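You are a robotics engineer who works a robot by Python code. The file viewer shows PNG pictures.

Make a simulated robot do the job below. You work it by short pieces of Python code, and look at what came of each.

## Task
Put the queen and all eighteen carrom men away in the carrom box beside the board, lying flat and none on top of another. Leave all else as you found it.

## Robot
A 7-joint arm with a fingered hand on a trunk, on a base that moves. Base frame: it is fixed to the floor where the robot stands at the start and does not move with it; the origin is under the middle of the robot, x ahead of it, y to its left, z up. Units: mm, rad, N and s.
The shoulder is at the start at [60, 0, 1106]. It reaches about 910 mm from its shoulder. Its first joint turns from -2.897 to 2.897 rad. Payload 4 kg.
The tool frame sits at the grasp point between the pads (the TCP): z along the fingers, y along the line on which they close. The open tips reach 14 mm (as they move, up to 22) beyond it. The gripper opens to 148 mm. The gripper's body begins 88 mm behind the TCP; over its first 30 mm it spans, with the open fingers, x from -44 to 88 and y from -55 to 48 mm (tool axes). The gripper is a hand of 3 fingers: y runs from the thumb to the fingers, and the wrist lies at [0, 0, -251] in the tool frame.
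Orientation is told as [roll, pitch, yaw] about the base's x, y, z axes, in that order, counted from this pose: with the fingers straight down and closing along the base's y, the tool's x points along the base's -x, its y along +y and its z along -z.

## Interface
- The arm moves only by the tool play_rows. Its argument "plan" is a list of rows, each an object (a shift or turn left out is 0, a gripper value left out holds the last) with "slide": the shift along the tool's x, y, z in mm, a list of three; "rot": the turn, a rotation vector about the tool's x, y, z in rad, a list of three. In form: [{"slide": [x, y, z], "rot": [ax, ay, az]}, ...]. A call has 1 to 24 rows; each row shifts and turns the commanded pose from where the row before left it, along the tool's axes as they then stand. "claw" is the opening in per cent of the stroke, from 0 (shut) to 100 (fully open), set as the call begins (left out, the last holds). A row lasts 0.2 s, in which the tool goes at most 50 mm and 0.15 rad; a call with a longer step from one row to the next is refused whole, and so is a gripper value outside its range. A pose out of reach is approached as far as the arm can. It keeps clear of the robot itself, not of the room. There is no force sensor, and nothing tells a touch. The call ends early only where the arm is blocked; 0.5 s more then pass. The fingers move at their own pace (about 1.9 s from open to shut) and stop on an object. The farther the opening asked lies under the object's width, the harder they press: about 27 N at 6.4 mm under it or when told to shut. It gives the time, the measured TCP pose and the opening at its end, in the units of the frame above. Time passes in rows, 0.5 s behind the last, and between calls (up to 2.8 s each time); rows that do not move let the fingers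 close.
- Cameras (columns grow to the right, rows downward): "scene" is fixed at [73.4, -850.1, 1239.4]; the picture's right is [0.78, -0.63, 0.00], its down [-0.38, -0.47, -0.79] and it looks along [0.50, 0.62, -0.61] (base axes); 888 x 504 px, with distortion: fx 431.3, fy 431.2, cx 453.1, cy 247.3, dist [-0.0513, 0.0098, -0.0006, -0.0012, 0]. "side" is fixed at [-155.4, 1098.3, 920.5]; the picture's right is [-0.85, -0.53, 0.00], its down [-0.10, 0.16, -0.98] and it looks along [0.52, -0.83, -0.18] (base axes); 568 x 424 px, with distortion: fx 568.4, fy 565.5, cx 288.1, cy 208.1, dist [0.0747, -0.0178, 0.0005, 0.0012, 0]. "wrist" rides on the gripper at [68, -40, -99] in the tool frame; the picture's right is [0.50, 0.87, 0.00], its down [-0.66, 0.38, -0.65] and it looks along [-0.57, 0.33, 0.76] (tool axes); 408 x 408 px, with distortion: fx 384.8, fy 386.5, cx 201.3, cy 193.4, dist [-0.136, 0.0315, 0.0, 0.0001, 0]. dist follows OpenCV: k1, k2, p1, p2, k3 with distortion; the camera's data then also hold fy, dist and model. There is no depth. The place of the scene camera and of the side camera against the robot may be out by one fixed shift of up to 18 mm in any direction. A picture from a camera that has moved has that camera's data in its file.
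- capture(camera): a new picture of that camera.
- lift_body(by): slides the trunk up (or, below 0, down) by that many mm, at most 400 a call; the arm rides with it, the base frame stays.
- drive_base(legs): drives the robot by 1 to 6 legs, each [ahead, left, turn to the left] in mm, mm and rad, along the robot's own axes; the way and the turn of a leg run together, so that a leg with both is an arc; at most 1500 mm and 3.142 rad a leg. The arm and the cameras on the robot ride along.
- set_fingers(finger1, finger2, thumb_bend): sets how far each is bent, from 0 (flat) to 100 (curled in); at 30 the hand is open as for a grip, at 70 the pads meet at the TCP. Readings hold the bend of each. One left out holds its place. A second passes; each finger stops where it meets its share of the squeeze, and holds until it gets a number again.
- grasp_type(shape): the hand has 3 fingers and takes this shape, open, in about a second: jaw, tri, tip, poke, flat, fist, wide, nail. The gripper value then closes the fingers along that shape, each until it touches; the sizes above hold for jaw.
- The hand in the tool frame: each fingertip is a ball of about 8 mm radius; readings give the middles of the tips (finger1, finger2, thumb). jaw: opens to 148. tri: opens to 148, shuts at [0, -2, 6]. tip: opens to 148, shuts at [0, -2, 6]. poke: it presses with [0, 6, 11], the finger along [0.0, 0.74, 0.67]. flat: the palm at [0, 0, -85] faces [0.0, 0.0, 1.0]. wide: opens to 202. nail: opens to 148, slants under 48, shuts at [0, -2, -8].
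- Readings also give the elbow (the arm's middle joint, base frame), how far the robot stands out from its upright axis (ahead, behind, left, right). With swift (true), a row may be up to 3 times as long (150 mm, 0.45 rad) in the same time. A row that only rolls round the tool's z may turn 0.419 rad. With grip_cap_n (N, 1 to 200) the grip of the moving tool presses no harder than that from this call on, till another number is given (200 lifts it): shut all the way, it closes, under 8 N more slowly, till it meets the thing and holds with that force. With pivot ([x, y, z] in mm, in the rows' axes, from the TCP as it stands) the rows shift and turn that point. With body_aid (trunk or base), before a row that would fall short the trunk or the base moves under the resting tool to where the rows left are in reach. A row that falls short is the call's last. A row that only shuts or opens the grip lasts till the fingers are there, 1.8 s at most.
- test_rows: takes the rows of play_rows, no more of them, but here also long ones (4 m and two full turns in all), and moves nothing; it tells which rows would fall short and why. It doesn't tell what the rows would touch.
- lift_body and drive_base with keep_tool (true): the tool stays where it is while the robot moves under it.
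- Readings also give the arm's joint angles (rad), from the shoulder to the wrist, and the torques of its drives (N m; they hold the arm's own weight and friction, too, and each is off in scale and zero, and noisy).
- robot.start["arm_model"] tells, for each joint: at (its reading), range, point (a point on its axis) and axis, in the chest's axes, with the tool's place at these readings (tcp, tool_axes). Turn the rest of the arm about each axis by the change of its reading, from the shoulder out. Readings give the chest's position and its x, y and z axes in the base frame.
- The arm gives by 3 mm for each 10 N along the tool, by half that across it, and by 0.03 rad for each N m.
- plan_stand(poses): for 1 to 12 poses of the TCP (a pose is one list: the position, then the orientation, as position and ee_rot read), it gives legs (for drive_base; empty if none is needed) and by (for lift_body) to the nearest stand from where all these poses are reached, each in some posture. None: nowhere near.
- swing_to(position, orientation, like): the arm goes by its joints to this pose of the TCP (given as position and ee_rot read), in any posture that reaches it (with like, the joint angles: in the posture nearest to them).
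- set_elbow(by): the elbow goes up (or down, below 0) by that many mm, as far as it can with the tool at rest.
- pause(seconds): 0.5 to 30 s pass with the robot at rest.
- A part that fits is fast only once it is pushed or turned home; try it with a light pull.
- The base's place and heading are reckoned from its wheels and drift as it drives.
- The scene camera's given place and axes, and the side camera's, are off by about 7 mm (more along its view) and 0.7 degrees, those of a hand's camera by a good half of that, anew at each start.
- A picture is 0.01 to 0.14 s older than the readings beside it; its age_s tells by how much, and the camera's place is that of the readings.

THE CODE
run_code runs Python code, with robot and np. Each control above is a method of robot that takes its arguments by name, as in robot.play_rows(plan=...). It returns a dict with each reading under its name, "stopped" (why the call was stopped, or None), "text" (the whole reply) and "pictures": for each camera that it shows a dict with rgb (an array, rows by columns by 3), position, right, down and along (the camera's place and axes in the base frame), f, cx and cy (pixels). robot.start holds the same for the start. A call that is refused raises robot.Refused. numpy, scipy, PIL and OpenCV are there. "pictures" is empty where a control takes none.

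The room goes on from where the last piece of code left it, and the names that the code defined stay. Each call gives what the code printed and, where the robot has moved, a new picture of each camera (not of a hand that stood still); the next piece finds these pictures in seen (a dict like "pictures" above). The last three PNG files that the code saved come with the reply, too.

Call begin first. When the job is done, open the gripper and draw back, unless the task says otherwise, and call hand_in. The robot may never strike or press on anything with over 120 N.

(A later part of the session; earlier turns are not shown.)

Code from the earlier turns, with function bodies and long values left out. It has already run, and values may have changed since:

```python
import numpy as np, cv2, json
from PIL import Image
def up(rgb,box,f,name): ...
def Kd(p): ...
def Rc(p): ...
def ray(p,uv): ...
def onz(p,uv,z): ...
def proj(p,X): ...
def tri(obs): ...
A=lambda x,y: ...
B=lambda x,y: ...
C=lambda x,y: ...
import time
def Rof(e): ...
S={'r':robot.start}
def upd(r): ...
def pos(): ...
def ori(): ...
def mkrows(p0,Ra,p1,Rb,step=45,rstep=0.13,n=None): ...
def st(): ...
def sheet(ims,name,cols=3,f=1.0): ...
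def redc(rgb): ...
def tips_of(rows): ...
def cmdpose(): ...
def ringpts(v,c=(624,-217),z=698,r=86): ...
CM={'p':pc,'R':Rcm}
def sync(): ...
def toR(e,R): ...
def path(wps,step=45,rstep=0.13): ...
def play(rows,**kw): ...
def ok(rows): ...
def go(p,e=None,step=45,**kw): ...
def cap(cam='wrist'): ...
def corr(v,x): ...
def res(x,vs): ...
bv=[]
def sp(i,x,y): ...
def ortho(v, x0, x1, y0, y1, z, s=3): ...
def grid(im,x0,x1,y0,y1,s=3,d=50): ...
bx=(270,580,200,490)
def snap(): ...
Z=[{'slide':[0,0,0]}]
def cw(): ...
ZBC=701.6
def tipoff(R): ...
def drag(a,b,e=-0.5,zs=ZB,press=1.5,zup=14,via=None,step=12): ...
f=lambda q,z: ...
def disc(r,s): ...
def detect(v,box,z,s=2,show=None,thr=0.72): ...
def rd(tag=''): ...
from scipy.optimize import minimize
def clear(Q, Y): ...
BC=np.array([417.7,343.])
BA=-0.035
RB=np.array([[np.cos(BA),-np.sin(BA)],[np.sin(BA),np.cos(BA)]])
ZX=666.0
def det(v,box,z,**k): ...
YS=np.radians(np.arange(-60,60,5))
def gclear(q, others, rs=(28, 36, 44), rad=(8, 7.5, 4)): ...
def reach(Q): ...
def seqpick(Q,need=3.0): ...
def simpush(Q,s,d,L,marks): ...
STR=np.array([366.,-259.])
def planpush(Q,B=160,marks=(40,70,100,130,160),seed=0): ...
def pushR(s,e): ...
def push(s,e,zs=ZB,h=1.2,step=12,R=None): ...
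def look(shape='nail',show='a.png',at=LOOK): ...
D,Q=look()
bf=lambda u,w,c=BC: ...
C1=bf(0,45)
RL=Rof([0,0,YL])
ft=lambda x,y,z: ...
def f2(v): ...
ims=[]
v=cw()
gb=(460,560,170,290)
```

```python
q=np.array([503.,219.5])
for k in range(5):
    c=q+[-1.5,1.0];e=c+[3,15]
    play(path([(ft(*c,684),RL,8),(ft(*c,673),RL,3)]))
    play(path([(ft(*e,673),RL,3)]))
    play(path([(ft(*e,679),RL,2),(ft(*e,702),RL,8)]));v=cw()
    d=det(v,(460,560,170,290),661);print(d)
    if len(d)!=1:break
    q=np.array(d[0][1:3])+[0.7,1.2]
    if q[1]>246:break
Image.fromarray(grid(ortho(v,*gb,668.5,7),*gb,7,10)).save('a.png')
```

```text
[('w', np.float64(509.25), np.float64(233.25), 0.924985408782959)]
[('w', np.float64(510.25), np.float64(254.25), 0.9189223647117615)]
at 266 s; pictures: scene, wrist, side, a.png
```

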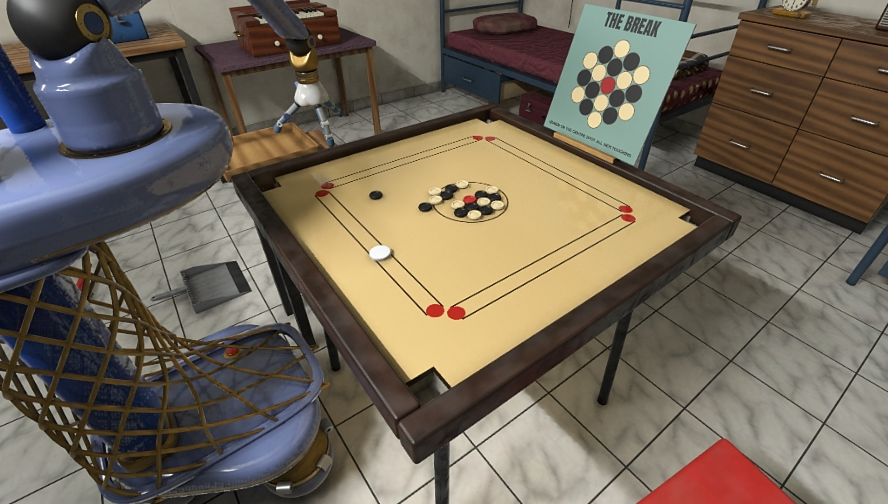

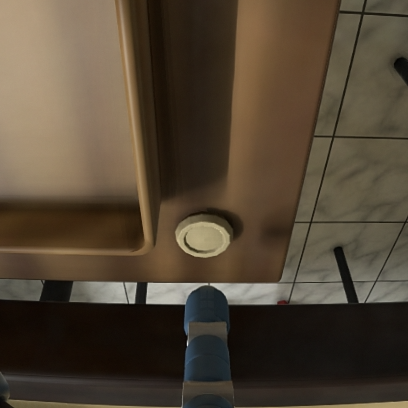

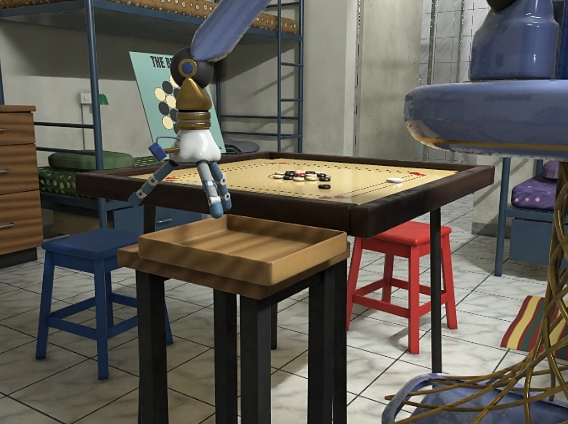

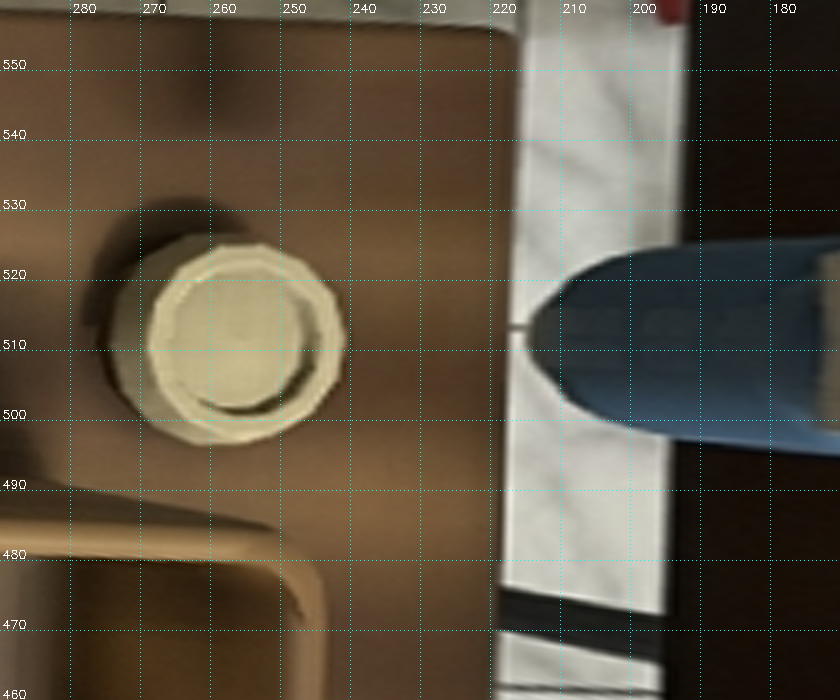

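```python
play(path([(CM['p']+[0,0,90],None,30)]))
upd(robot.grasp_type(shape='nail'));play(Z*3);sync()
go((505,245,770),0.87);v=cw()
d=det(v,(460,560,200,300),661,show='a.png');print(d)
a=np.array(d[0][1:3])
play(Z*6,claw=28);rd()
play(path([((*a,720),0.87,20),((*a,680),None,10)]));v=cw();print(v['tp']);rd()
Image.fromarray(cv2.resize(v['rgb'],None,fx=2,fy=2,interpolation=cv2.INTER_CUBIC)).save('b.png')
```

```text
[('w', np.float64(510.75), np.float64(255.75), 0.9403846263885498)]
 [504.5, 245.2, 772.1] 40.6 [[24.5, 14.0, -8.2], [-25.0, 13.5, -7.6], [0.0, -28.8, -8.6]] -18.62 -4.17
[512.48045096 254.27886717 681.84449763]
 [512.8, 254.4, 681.6] 40.6 [[24.5, 14.0, -8.2], [-25.0, 13.5, -7.6], [0.0, -28.8, -8.6]] -19.73 -4.24
at 279 s; pictures: scene, wrist, side, a.png, b.png
```

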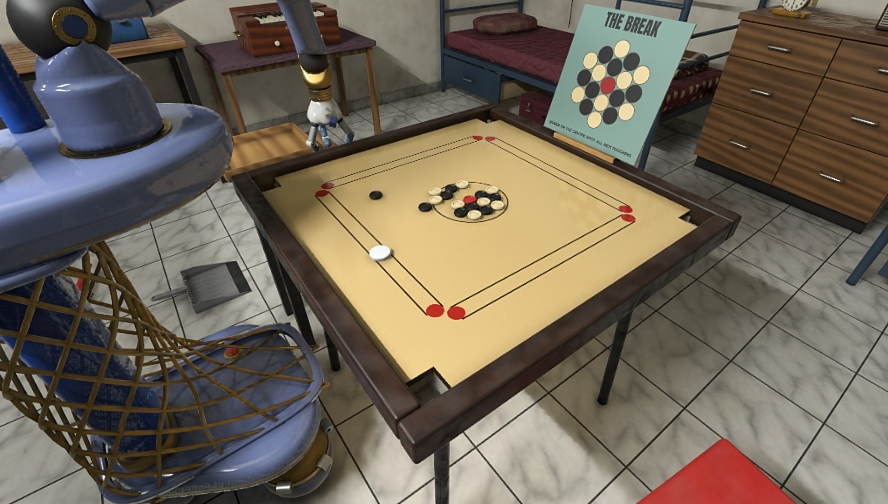

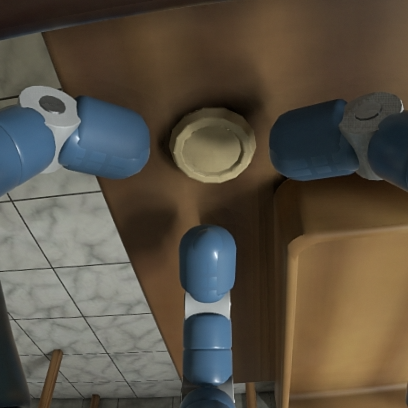

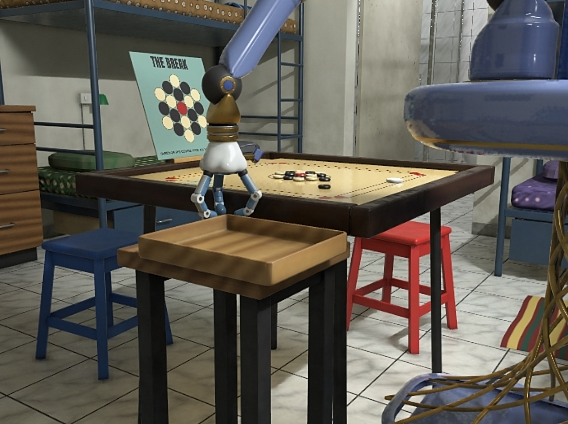

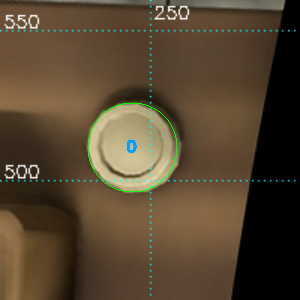

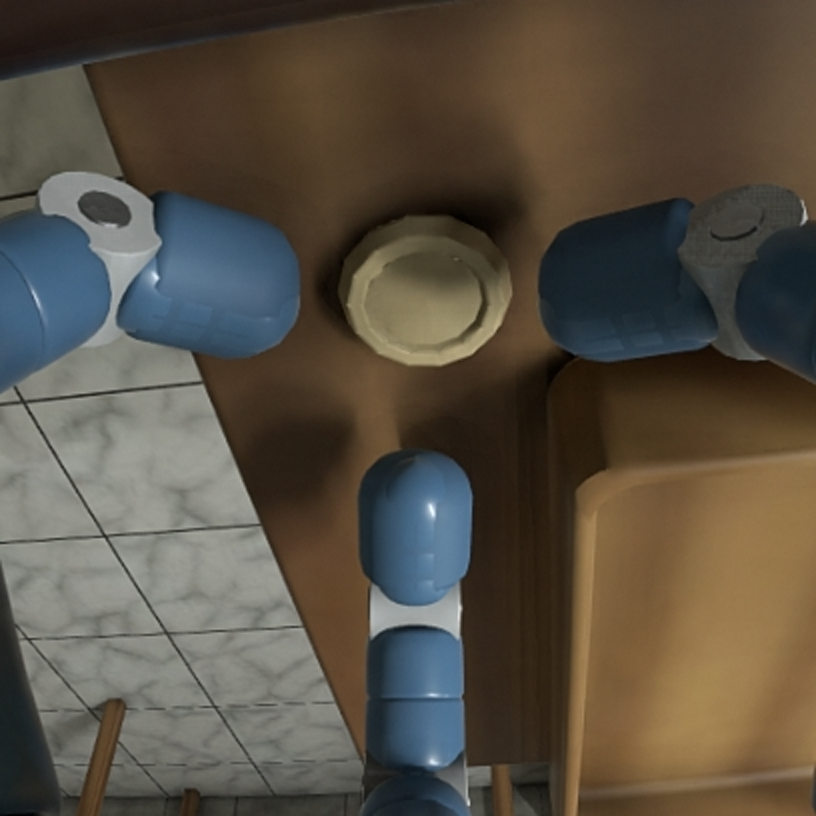

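```python
play(path([((*a,665),None,5)]))
for z in (662,660.5,659.5,658.5,657.5):
    play(path([((*a,z),None)]));v=cw();rd(z);print(v['tp'].round(1))
    if (v['tp'][2]+S['r']['position'][2])/2-z>1.0 and z<660: break
play(Z,claw=0,grip_cap_n=5);play(Z);i0=cw()['rgb'];rd()
play(path([((*a,676),None,7)]));i1=cw()['rgb'];rd()
sheet([i[100:260,130:290] for i in (i0,i1)],'a.png',2,3)
```

```text
662 [511.8, 254.8, 662.7] 40.6 [[24.5, 14.0, -8.2], [-25.0, 13.5, -7.6], [0.0, -28.8, -8.6]] -19.99 -4.11
[511.7 255.9 664. ]
660.5 [512.1, 255.3, 663.5] 40.6 [[24.5, 14.0, -8.2], [-25.0, 13.5, -7.6], [0.0, -28.8, -8.6]] -19.53 -4.34
[510.8 254.6 661.8]
659.5 [512.2, 255.3, 663.4] 40.6 [[24.5, 14.0, -8.2], [-25.0, 13.5, -7.6], [0.0, -28.8, -8.6]] -19.64 -4.14
[510.9 254.7 661.6]
 [512.1, 255.4, 663.7] 26.2 [[16.6, 9.9, -9.6], [-18.3, 10.3, -7.7], [1.0, -21.5, -9.2]] -19.1 -3.62
 [512.0, 255.3, 677.0] 25.1 [[17.5, 8.4, -8.9], [-18.0, 9.5, -8.3], [0.3, -20.6, -7.7]] -19.62 -4.5
at 284 s; pictures: scene, wrist, side, a.png
```

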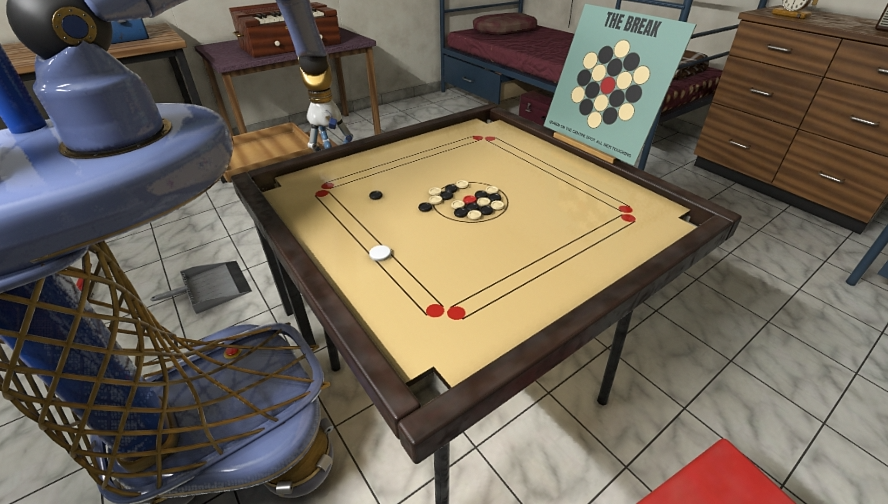

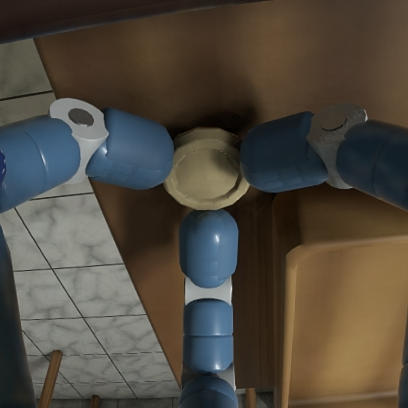

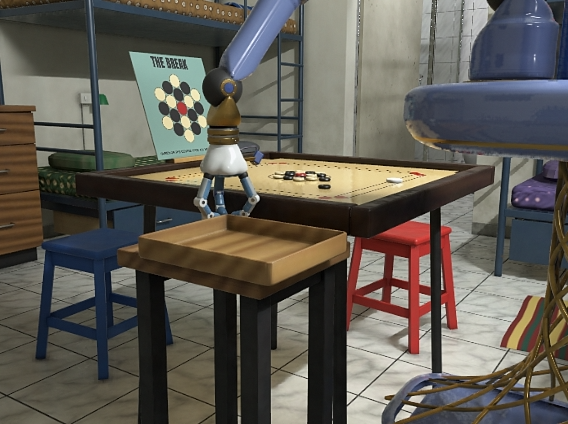

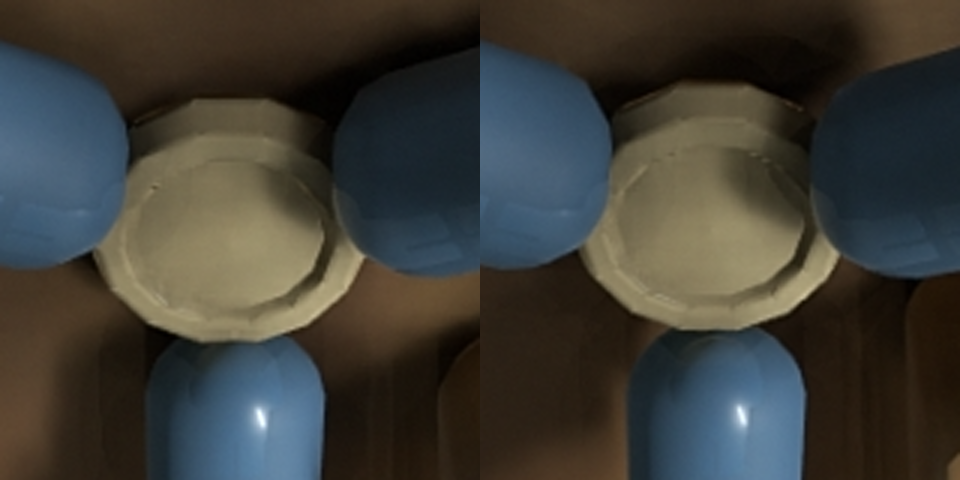

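```python
play(path([((*a,661),None,5)]));rd()
play(Z*2,claw=27);rd()
for z in (659,657.5,656.5,655.5):
    play(path([((*a,z),None)]));v=cw();rd(z);print(v['tp'].round(1))
    if S['r']['joint torques'][1]>-17.3: break
play(Z,claw=0,grip_cap_n=5);play(Z);i0=cw()['rgb'];rd()
play(path([((*a,676),None,7)]));i1=cw()['rgb'];rd()
sheet([i[100:260,130:290] for i in (i0,i1)],'a.png',2,3)
```

```text
[510.7, 255.2, 664.2] 25.9 [[17.5, 8.4, -8.9], [-18.0, 9.5, -8.3], [-0.3, -21.6, -8.6]] -17.05 -2.7
 [510.2, 255.0, 660.9] 39.3 [[24.3, 13.8, -8.3], [-24.6, 14.6, -7.1], [-0.1, -27.4, -8.4]] -19.89 -4.05
659 [510.7, 254.8, 659.2] 39.8 [[24.3, 13.8, -8.3], [-24.6, 14.6, -7.1], [-0.1, -27.4, -8.4]] -18.62 -4.48
[509.7 254.7 660.1]
657.5 [510.7, 254.9, 658.8] 40.0 [[23.3, 14.6, -8.5], [-23.8, 14.3, -8.9], [-0.1, -27.4, -8.4]] -17.82 -3.41
[509.7 254.7 659.8]
656.5 [511.2, 254.5, 659.0] 40.0 [[23.3, 14.6, -8.5], [-23.8, 14.3, -8.9], [-0.7, -28.3, -8.4]] -17.05 -4.15
[509.9 255.6 659.5]
 [510.9, 253.8, 659.1] 29.4 [[18.3, 9.6, -8.7], [-18.2, 9.9, -8.9], [-0.8, -21.8, -8.6]] -17.91 -3.17
 [509.0, 254.7, 677.1] 28.1 [[18.3, 9.6, -8.7], [-18.2, 9.9, -8.9], [-0.8, -21.8, -8.6]] -18.83 -4.2
at 291 s; pictures: scene, wrist, side, a.png
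```

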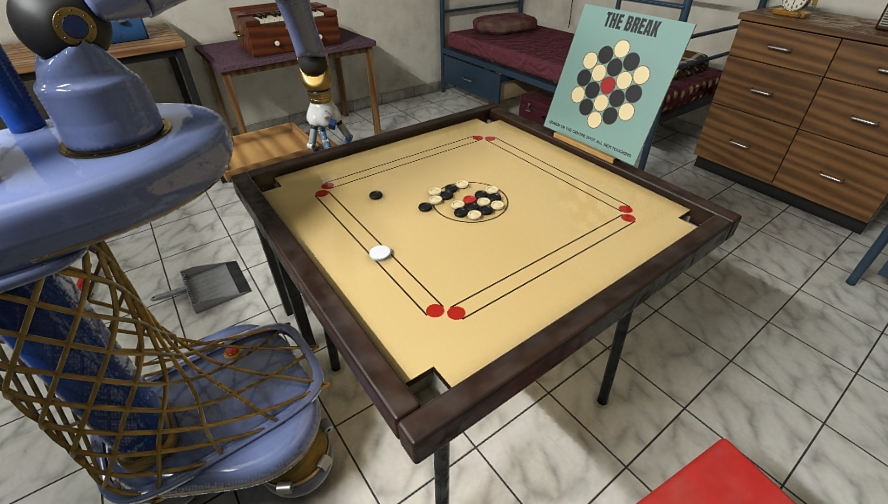

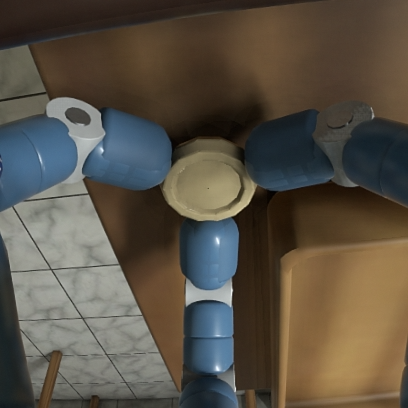

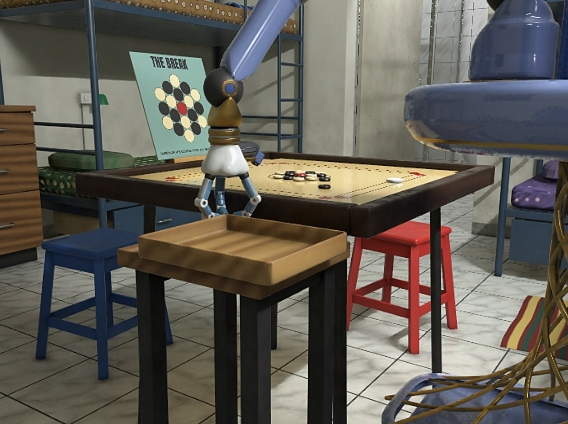

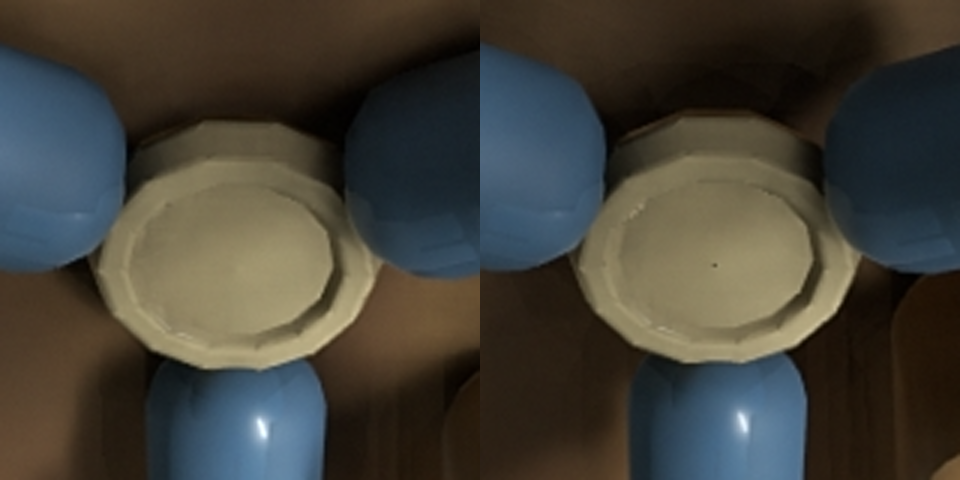

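```python
C2=bf(-55,45);t=bf(-50,30,C2)
play(path([((*a,716),None,8),((*bf(40,-20,C2),716),None,25)]));rd()
assert S['r']['finger_gap']>24
play(path([((*t,700),0.5,25),((*t,672),None,10),((*t,666),None,3)]));rd()
play(Z*2,claw=25);rd()
play(path([((*t,680),None,7),((*t,745),None,25)]))
upd(robot.grasp_type(shape='jaw'));sync()
# back towards +x
play(path([((*bf(62,0,C2),745),BA+0.5236,25),((*bf(62,0,C2),689),None,12)]),grip_cap_n=200);rd()
play(path([((*bf(75+55,0,C2),689),None,6)]));rd()
play(path([((*bf(120,0,C2),690),None,6),((*bf(120,0,C2),745),None,20)]))
play(path([((*bf(0,-44,C1),745),BA+1.0472,25),((*bf(0,-44,C1),689),None,12)]));rd()
play(path([((*bf(0,-57-45,C1),689),None,6)]));rd()
play(path([((*bf(0,-92,C1),690),None,6),((*bf(0,-92,C1),780),None,20)]))
BLOOK=((320,338,880),-0.55)
go(*BLOOK);v=cw()
sheet([grid(ortho(k,*bx,694,2.5),*bx,2.5) for k in (bv[4],v)],'a.png',2)
```

```text
[402.7, 367.6, 715.9] 27.4 [[18.0, 9.1, -7.9], [-18.2, 9.9, -8.9], [-0.8, -21.8, -8.6]] -18.56 -3.71
 [317.2, 421.4, 665.0] 27.4 [[18.8, 9.7, -8.7], [-17.6, 8.6, -8.6], [0.0, -23.1, -8.8]] -19.67 -4.01
 [317.2, 421.5, 665.4] 36.4 [[22.9, 13.1, -8.4], [-22.2, 12.5, -8.0], [-0.8, -26.5, -7.7]] -18.75 -3.64
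 [426.9, 388.9, 687.4] 146.5 [[71.3, 40.4, 5.2], [-70.5, 40.9, 5.7], [0.3, -81.9, 5.7]] -20.61 -4.25
 [494.9, 385.1, 689.3] 146.3 [[71.3, 40.4, 5.2], [-70.6, 41.0, 6.1], [0.3, -81.9, 5.7]] -21.84 -5.62
 [417.6, 344.8, 688.2] 146.6 [[71.3, 40.4, 5.2], [-71.3, 40.3, 5.3], [0.3, -81.9, 5.7]] -18.48 -4.01
 [414.8, 288.0, 688.2] 146.6 [[69.5, 39.8, 6.8], [-71.3, 40.3, 5.3], [0.3, -81.9, 5.7]] -17.39 -3.7
at 317 s; pictures: scene, wrist, side, a.png
```

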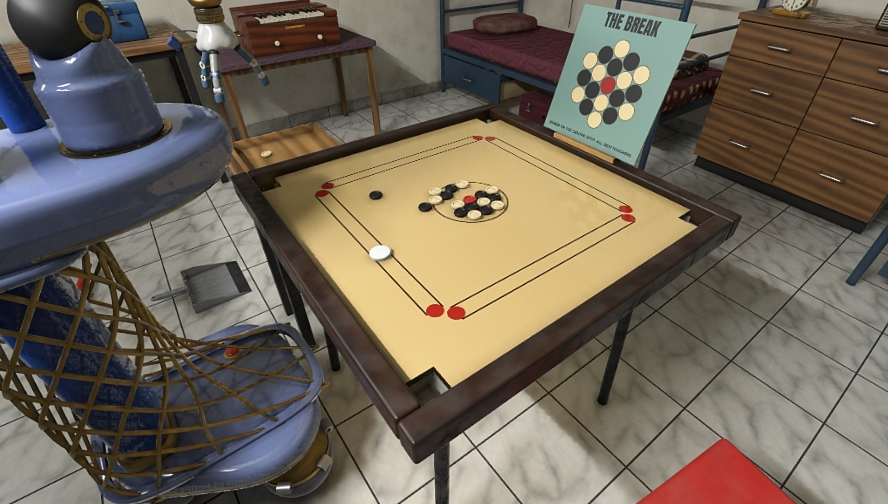

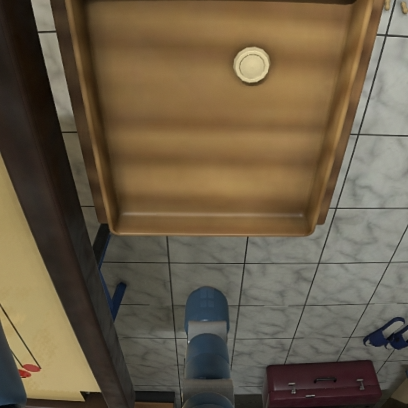

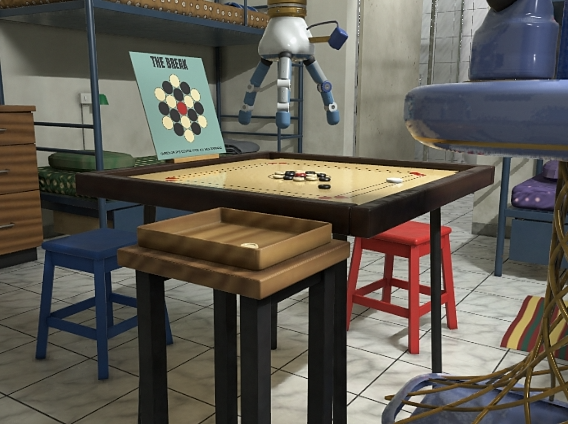

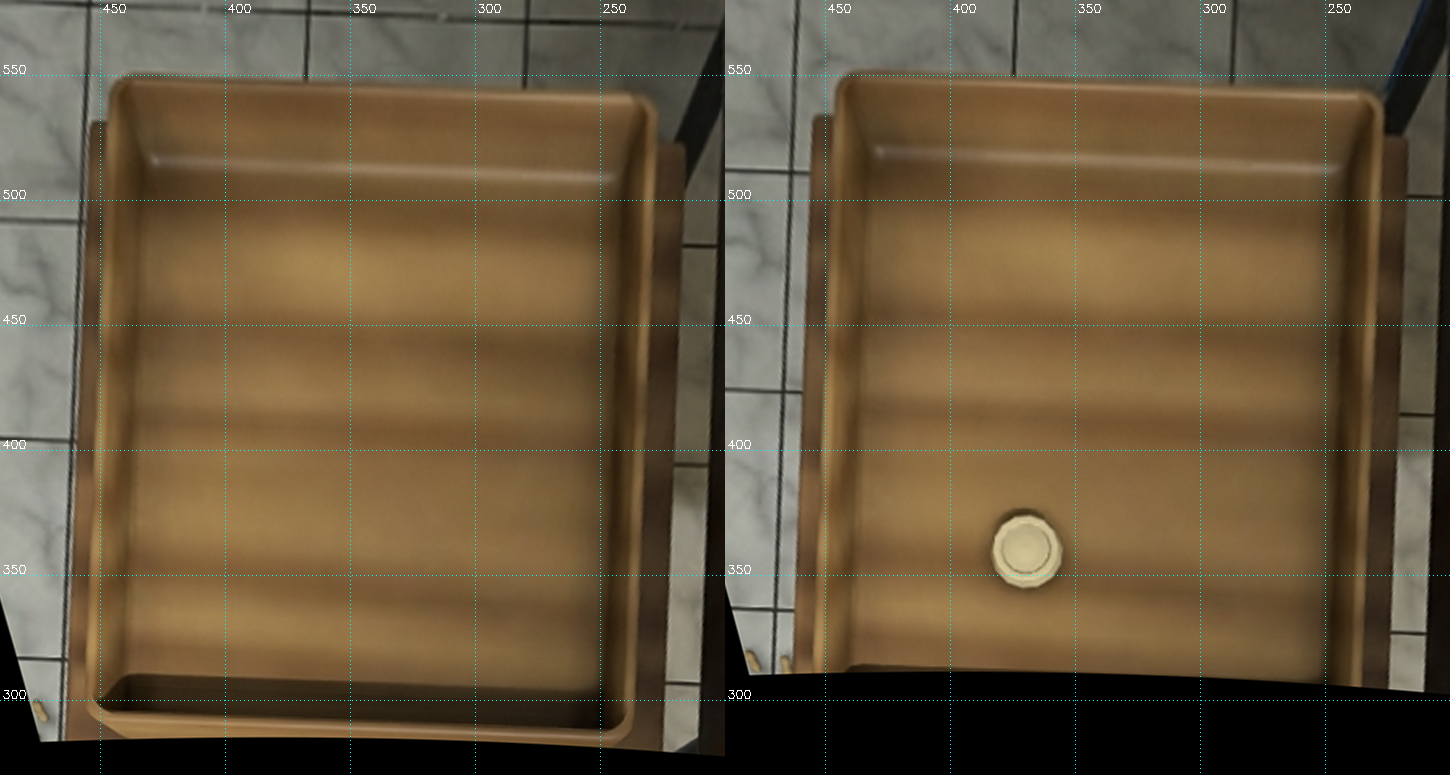

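```python
print(det(v,(295,540,235,452),ZX+1))
BC=BC+[0.8,-0.7]
HU,HW=122.,104.
def clear2(Q,Y,F):
    ang=Y[:,None]+np.radians([30,150,270]);d=np.stack([np.cos(ang),np.sin(ang)],-1)
    jn=Q[:,None]+53*d
    cw_=np.r_[(HU-np.abs(jn[...,0])-9).ravel(),(HW-np.abs(jn[...,1])-9).ravel()]
    A_=np.vstack([F,Q]);i,j=np.tril_indices(len(A_),-1);m=i>=len(F);i=i[m]-len(F);j=j[m]
    cf=[(np.linalg.norm((Q[:,None]+r_*d)[i]-A_[j][:,None],axis=2)-15-a_).ravel() for r_,a_ in((26,8),(35,7),(42,4))]
    cp=np.linalg.norm(Q[i]-A_[j],axis=1)-30.5
    return np.concatenate([cw_,cp]+cf)
def optlay(n,F,trials=12,seed=0,tmax=60):
    rng=np.random.default_rng(seed);best=None;t0=time.time()
    for trial in range(trials):
        pts=rng.uniform([-75,-58],[75,58],(n,2))
        for _ in range(30):
            G=rng.uniform([-92,-74],[92,74],(3000,2));l=np.linalg.norm(G[:,None]-pts,axis=2).argmin(1)
            pts=np.array([G[l==k].mean(0) for k in range(n)])
        mode=trial%3
        key=[-pts[:,0],-np.maximum(abs(pts[:,0])/80,abs(pts[:,1])/62),-pts[:,0]+rng.normal(0,1)*pts[:,1]][mode]
        Q=pts[np.argsort(key)];Y=np.zeros(n)
        for k in range(n):
            cs=[]
            for y in YS:
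                ang=y+np.radians([30,150,270]);d=np.stack([np.cos(ang),np.sin(ang)],-1);jn=Q[k]+53*d
                c=min((HU-abs(jn[:,0])-9).min(),(HW-abs(jn[:,1])-9).min());A_=np.vstack([F,Q[:k]])
                if len(A_): c=min(c,(np.linalg.norm((Q[k]+30*d)[:,None]-A_,axis=2)-23).min())
                cs.append(c)
            Y[k]=YS[np.argmax(cs)]
        def fobj(x,b):
            c=clear2(x[:2*n].reshape(n,2),x[2*n:]/40,F);m=c.min();return -m+np.log(np.exp(-b*(c-m)).sum())/b
        x=np.r_[Q.ravel(),Y*40]
        for b in(0.5,2): x=minimize(fobj,x,args=(b,),method='L-BFGS-B',options={'maxiter':70}).x
        c=clear2(x[:2*n].reshape(n,2),x[2*n:]/40,F).min()
        if best is None or c>best[0]:best=(c,x[:2*n].reshape(n,2),x[2*n:]/40)
        if time.time()-t0>tmax:break
    return best
L18=optlay(18,np.array([[-104.,86.]]),20,tmax=25);print(L18[0]);print(np.c_[L18[1],L18[2]].round(2))
```

```text
[('w', np.float64(367.75), np.float64(371.75), 0.9582734704017639)]
3.2202989261219273
[[ 8.281e+01  4.528e+01  5.200e-01]
 [ 6.420e+01 -6.409e+01  1.030e+00]
 [ 8.215e+01 -3.410e+01  5.200e-01]
 [ 5.079e+01  3.441e+01  7.800e-01]
 [ 5.711e+01 -1.005e+01 -2.800e-01]
 [ 1.800e+01 -5.574e+01  8.300e-01]
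 [ 2.324e+01 -2.173e+01 -1.030e+00]
 [ 2.278e+01  5.360e+01 -1.000e-02]
 [ 6.580e+00  7.610e+00 -4.400e-01]
 [-2.141e+01 -5.801e+01  8.900e-01]
 [-2.551e+01 -3.750e+00 -1.360e+00]
 [-9.860e+00  6.511e+01  0.000e+00]
 [-6.194e+01 -6.470e+01  1.040e+00]
 [-2.842e+01  3.681e+01 -6.300e-01]
 [-6.038e+01 -1.062e+01 -1.170e+00]
 [-5.903e+01  5.155e+01  2.300e-01]
 [-8.235e+01 -3.727e+01 -5.300e-01]
 [-8.180e+01  1.691e+01 -5.300e-01]]
at 317 s; pictures: none, as the robot has not moved
```

```python
def bfr(q): return RB.T@(np.array(q)-BC)
def bf(u,w): return BC+RB@np.array([u,w])
def cradle(q,t,zs,back=9,step=12,zup=50,yaw=None):
    q=np.array(q,float);t=np.array(t,float);d=(t-q)/np.linalg.norm(t-q);th=np.arctan2(d[1],d[0])
    y=(th+np.pi/6+np.pi/3+0.2)%(2*np.pi/3)-np.pi/3-0.2 if yaw is None else yaw
    z=zs+15.6;s=q-d*(26+back);e=t-d*26
    if S['r']['shape']!='tip': upd(robot.grasp_type(shape='tip'))
    sync()
    rows=path([((*s,z+zup),y)]);assert ok(rows);play(rows+Z*3,claw=11.5,grip_cap_n=200)
    if S['r']['finger_gap']>21: play(Z*4)
    rows=path([((*s,z+9),y,15),((*s,z),y,4)]);assert ok(rows);play(rows)
    rows=path([((*e,z),y,step)]);assert ok(rows);play(rows)
    play(path([((*(e-3*d),z+3),y,4),((*(e-3*d),z+zup),y,20)]))
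BXB=(295,545,232,455)
def boxlook(show='b.png'):
    rows=path([BLOOK]);assert ok(rows);play(rows+Z*3,claw=100)
    v=cw();D=det(v,BXB,ZX+1,show=show);return D,np.array([bfr(d[1:3]) for d in D]),v
cradle((367.8,371.8),bf(101,20),ZX)
D2,U2,v=boxlook();print(U2.round(1))
```

```text
[[97.7 18.4]]
at 329 s; pictures: scene, wrist, side, b.png
```

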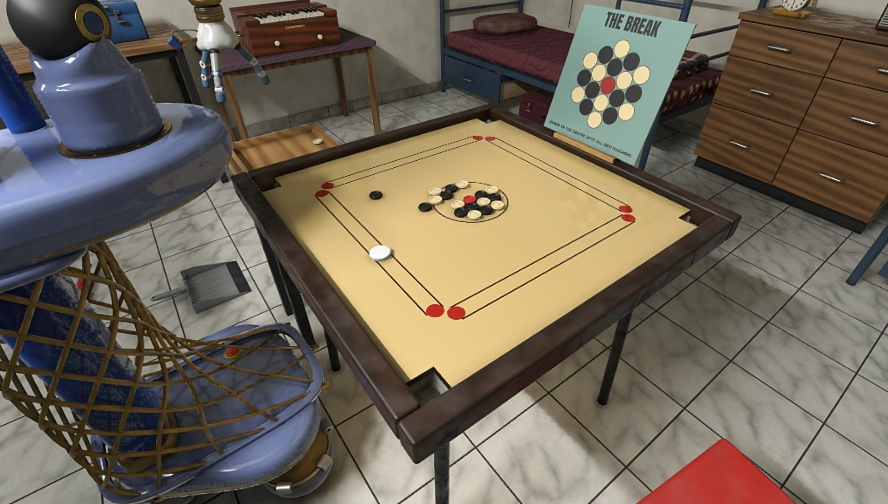

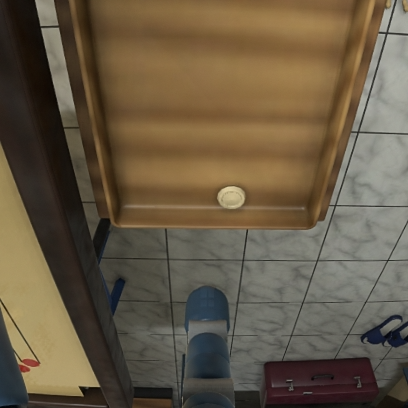

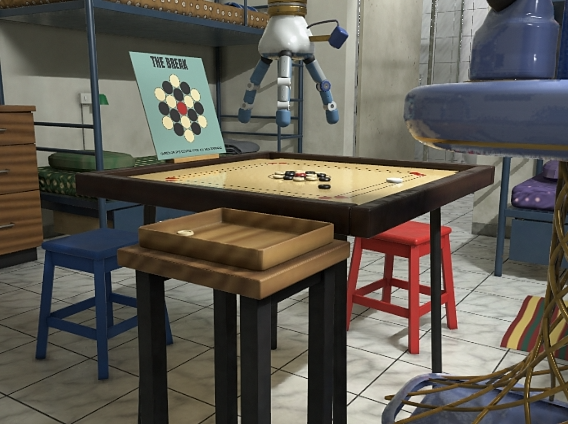

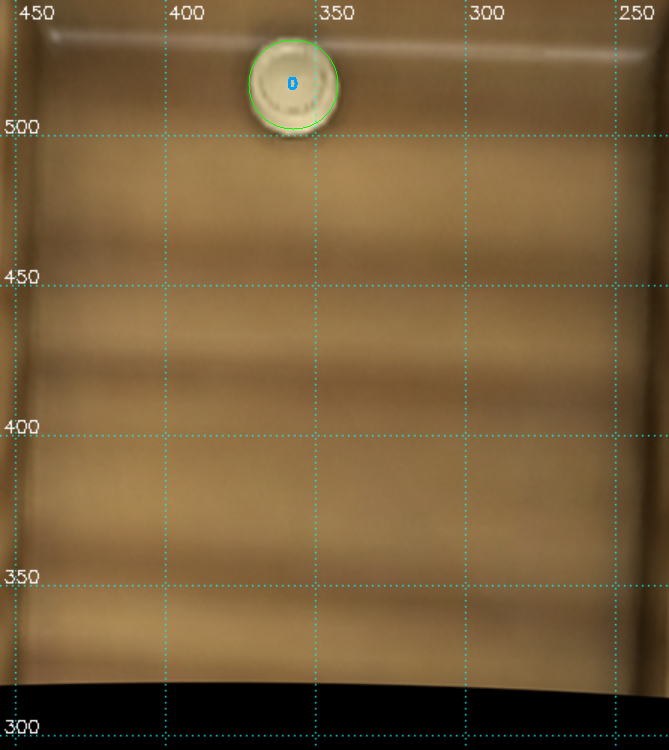

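```python
LOG=[]
def gap(): return S['r']['finger_gap']
def pick(q,yaw):
    q=np.array(q,float)
    if S['r']['shape']!='nail': upd(robot.grasp_type(shape='nail'))
    sync()
    rows=path([((*q,750),yaw)]);assert ok(rows);play(rows,claw=28,grip_cap_n=200)
    for _ in range(4):
        if abs(gap()-41.3)<2.5: break
        play(Z*3)
    for att in range(2):
        rows=path([((*q,714),yaw,15),((*q,703),yaw,5),((*q,697-att),yaw,3)]);assert ok(rows);play(rows)
        v=cw();zz=(v['tp'][2]+pos()[2])/2;tz=[t[2] for t in S['r']['fingertips']]
        if zz>702 or min(tz)<-12:
            LOG.append(v['rgb']);rd('not down');play(path([((*q,750),None,10)]));return False
        play(Z,claw=0,grip_cap_n=5);play(Z);g0=gap()
        play(path([((*q,714),None,7)]));g1=gap();im=cw()['rgb']
        print('  pick z %.1f gap %.1f %.1f'%(zz,g0,g1),end=';')
        if 26.8<=g1<32: LOG.append(im);return True
        LOG.append(im)
        play(path([((*q,701),None,5)]));play(Z*2,claw=28)
        if g1<20 or g1>=32: break
    play(path([((*q,750),None,10)]));return False
def bestyaw(uw,U):
    cs=[]
    for y in YS:
        ang=y+np.radians([30,150,270]);d=np.stack([np.cos(ang),np.sin(ang)],-1);jn=uw+53*d
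        c=min((HU-abs(jn[:,0])-9).min(),(HW-abs(jn[:,1])-9).min())
        for r_,a_ in((26,8),(35,7),(42,4)):
            if len(U): c=min(c,(np.linalg.norm((uw+r_*d)[:,None]-U,axis=2)-15-a_).min())
        cs.append(min(c,15)-0.5*abs(y))
    k=int(np.argmax(cs));return YS[k],cs[k]
def place(uw,U):
    uw=np.array(uw,float);y,c=bestyaw(uw,U);assert c>3,c
    t=bf(*uw);y+=BA;p=CM['p']
    rows=path([((p[0],p[1],735),None,11),((450,110,748),y,36)]);assert ok(rows);play(rows)
    print(' mid %.1f'%gap(),end=';')
    if gap()<25.6: 
        if gap()>20:
            play(path([((450,70,735),None,20),((450,70,701),None,6)]));play(Z*2,claw=25);play(path([((450,70,760),None,12)]))
        return False
    rows=path([((440,270,748),y,30),((*t,725),y,30)]);assert ok(rows);play(rows)
    if gap()<20: print('LOST');return False
    play(path([((*t,676),None,14),((*t,666),None,3.5)]));g=gap();z=pos()[2]
    play(Z*2,claw=25);print(' put z %.1f gap %.1f clear %.1f'%(z,g,c))
    play(path([((*t,678),None,6),((*t,735),None,20)]))
    return True
def cradle(q,t,zs,back=10,step=11,zup=50):
    q=np.array(q,float);t=np.array(t,float);d=(t-q)/np.linalg.norm(t-q);th=np.arctan2(d[1],d[0])
    y=(th+np.pi/6+np.pi/3+0.2)%(2*np.pi/3)-np.pi/3-0.2
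    z=zs+15.6;s=q-d*(25+back);e=t-d*24
    if S['r']['shape']!='tip': upd(robot.grasp_type(shape='tip'))
    sync()
    rows=path([((*s,z+zup),y)]);assert ok(rows);play(rows+Z*3,claw=11.5,grip_cap_n=200)
    for _ in range(4):
        if gap()<20: break
        play(Z*3)
    rows=path([((*s,z+9),y,15),((*s,z),y,4)]);assert ok(rows);play(rows)
    rows=path([((*e,z),y,step)]);assert ok(rows);play(rows)
    play(path([((*(e-3*d),z+3),y,4),((*(e-3*d),z+zup),y,20)]))
FINAL=[(99,20),(99,60),(99,-20),(99,-60)]+[(u,w) for u in (64,29,-6) for w in (60,20,-20,-60)]+[(-55,44),(-55,-44),(-62,0)]
INB=[np.array([97.7,18.4])]
def stow():
    k=len(INB);fin=np.array(FINAL[k],float)
    drop=fin if k>=16 else np.array([fin[0]-(38 if k<4 else 26),np.clip(fin[1],-57,57)])
    if not place(drop,np.array(INB)): return False
    if k<16: cradle(bf(*drop),bf(*fin),ZX)
    INB.append(fin);return True
def toboard():
    rows=path([((CM['p'][0],CM['p'][1],790),None,30),((450,60,850),-0.5)]);assert ok(rows);play(rows)
toboard()
go((420,-80,830),-0.5);v=cw();d=det(v,(420,540,-130,-20),ZBC);print(d)
if pick(d[0][1:3],0.0): print(stow())
D2,U2,v=boxlook();print(U2.round(1))
sheet([i[100:260,130:290] for i in LOG],'a.png',2,2)
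```

```text
[('b', np.float64(469.75), np.float64(-74.25), 0.8417611718177795)]
  pick z 700.1 gap 29.1 27.6; mid 28.1; put z 666.9 gap 27.5 clear 7.6
True
[[99.3 58. ]
 [99.1 20.4]]
at 361 s; pictures: scene, wrist, side, b.png, a.png
```

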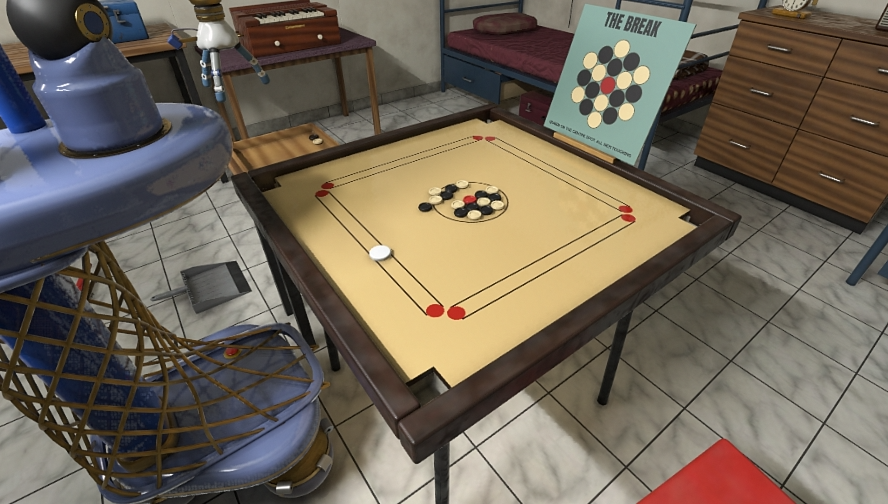

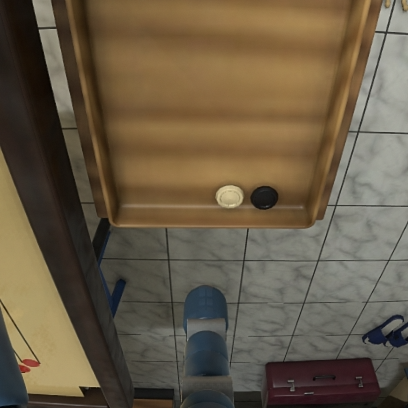

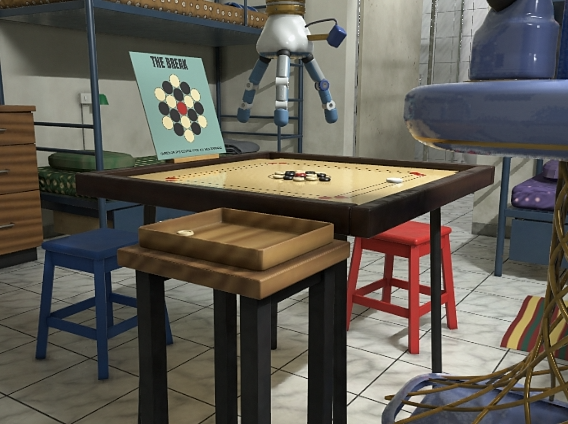

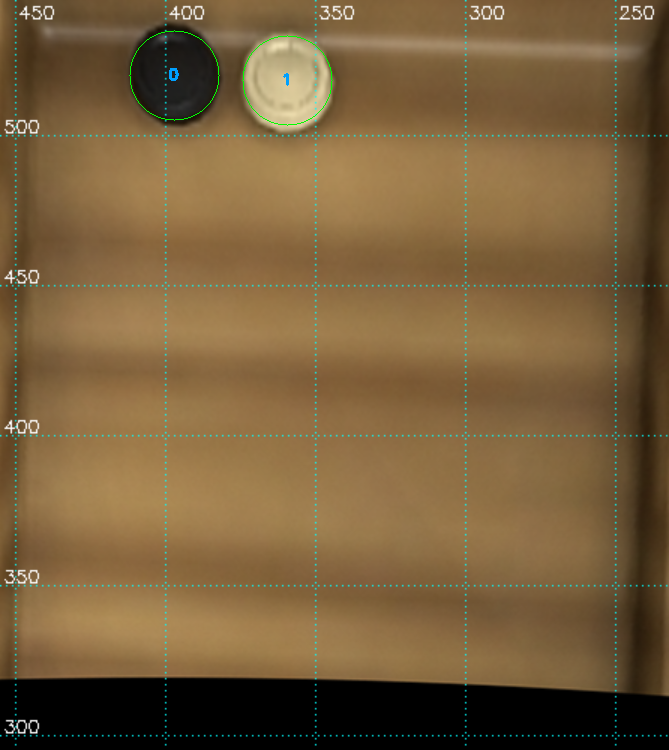

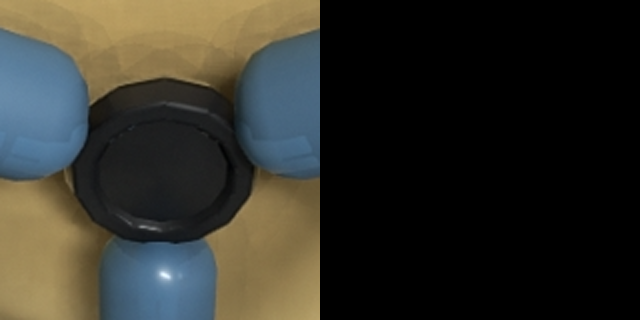

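```python
def gcl(q,oth): return gclear(q,oth,rs=(28.6,37,45),rad=(8,7,4))
def seqpick(Q,need=4.0):
    left=list(range(len(Q)));order=[]
    while left:
        got=False
        for i in sorted(left,key=lambda i:reach(Q[i])):
            if reach(Q[i])>622: continue
            oth=Q[[j for j in left if j!=i]];near=oth[np.linalg.norm(oth-Q[i],axis=1)<80]
            if gcl(Q[i],near).max()>=need:
                order.append(i);left.remove(i);got=True
        if not got:break
    return order
def choose(Q,need=4.0):
    best=None
    for i in range(len(Q)):
        if reach(Q[i])>622: continue
        c=np.minimum(gcl(Q[i],np.vstack([np.delete(Q,i,0),STR])),14)-0.3*np.abs(YS);k=c.argmax()
        if c[k]>=need and (best is None or c[k]>best[0]): best=(c[k],i,YS[k])
    return best
def cycle(n):
    global D,Q
    for _ in range(n):
        if CM['p'][1]>100: toboard()
        D,Q=look()
        if len(D)!=19-len(INB): print('count',len(D),len(INB));return
        b=choose(Q)
        if b is None: print('none free');return
        print(len(INB)+1,D[b[1]][0],Q[b[1]],'clear %.1f yaw %.2f'%(b[0],b[2]),end=';')
        if not pick(Q[b[1]],b[2]): print('pick failed');return
        if not stow(): print('stow failed');return
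def report():
    global D2,U2
    if CM['p'][1]<100:
        rows=path([((450,60,850),-0.5)]);assert ok(rows);play(rows)
    D2,U2,v=boxlook();print(len(D2),'in box of',len(INB));print(U2.round().tolist())
    if LOG: sheet([i[100:260,130:290] for i in LOG],'c.png',6,1.5)
    LOG.clear()
LOG.clear();cycle(3);report()
```

```text
3 b [ 528.25 -184.25] clear 8.6 yaw 0.79;  pick z 699.4 gap 28.8 27.0; mid 27.1; put z 664.7 gap 26.5 clear 8.4
4 w [ 652.75 -158.25] clear 6.1 yaw -0.61;  pick z 699.3 gap 29.6 28.0; mid 27.5; put z 666.2 gap 27.0 clear 7.1
none free
3 in box of 4
[[100.0, -24.0], [100.0, 17.0], [99.0, -63.0]]
at 433 s; pictures: scene, wrist, side, a.png, b.png, c.png
```

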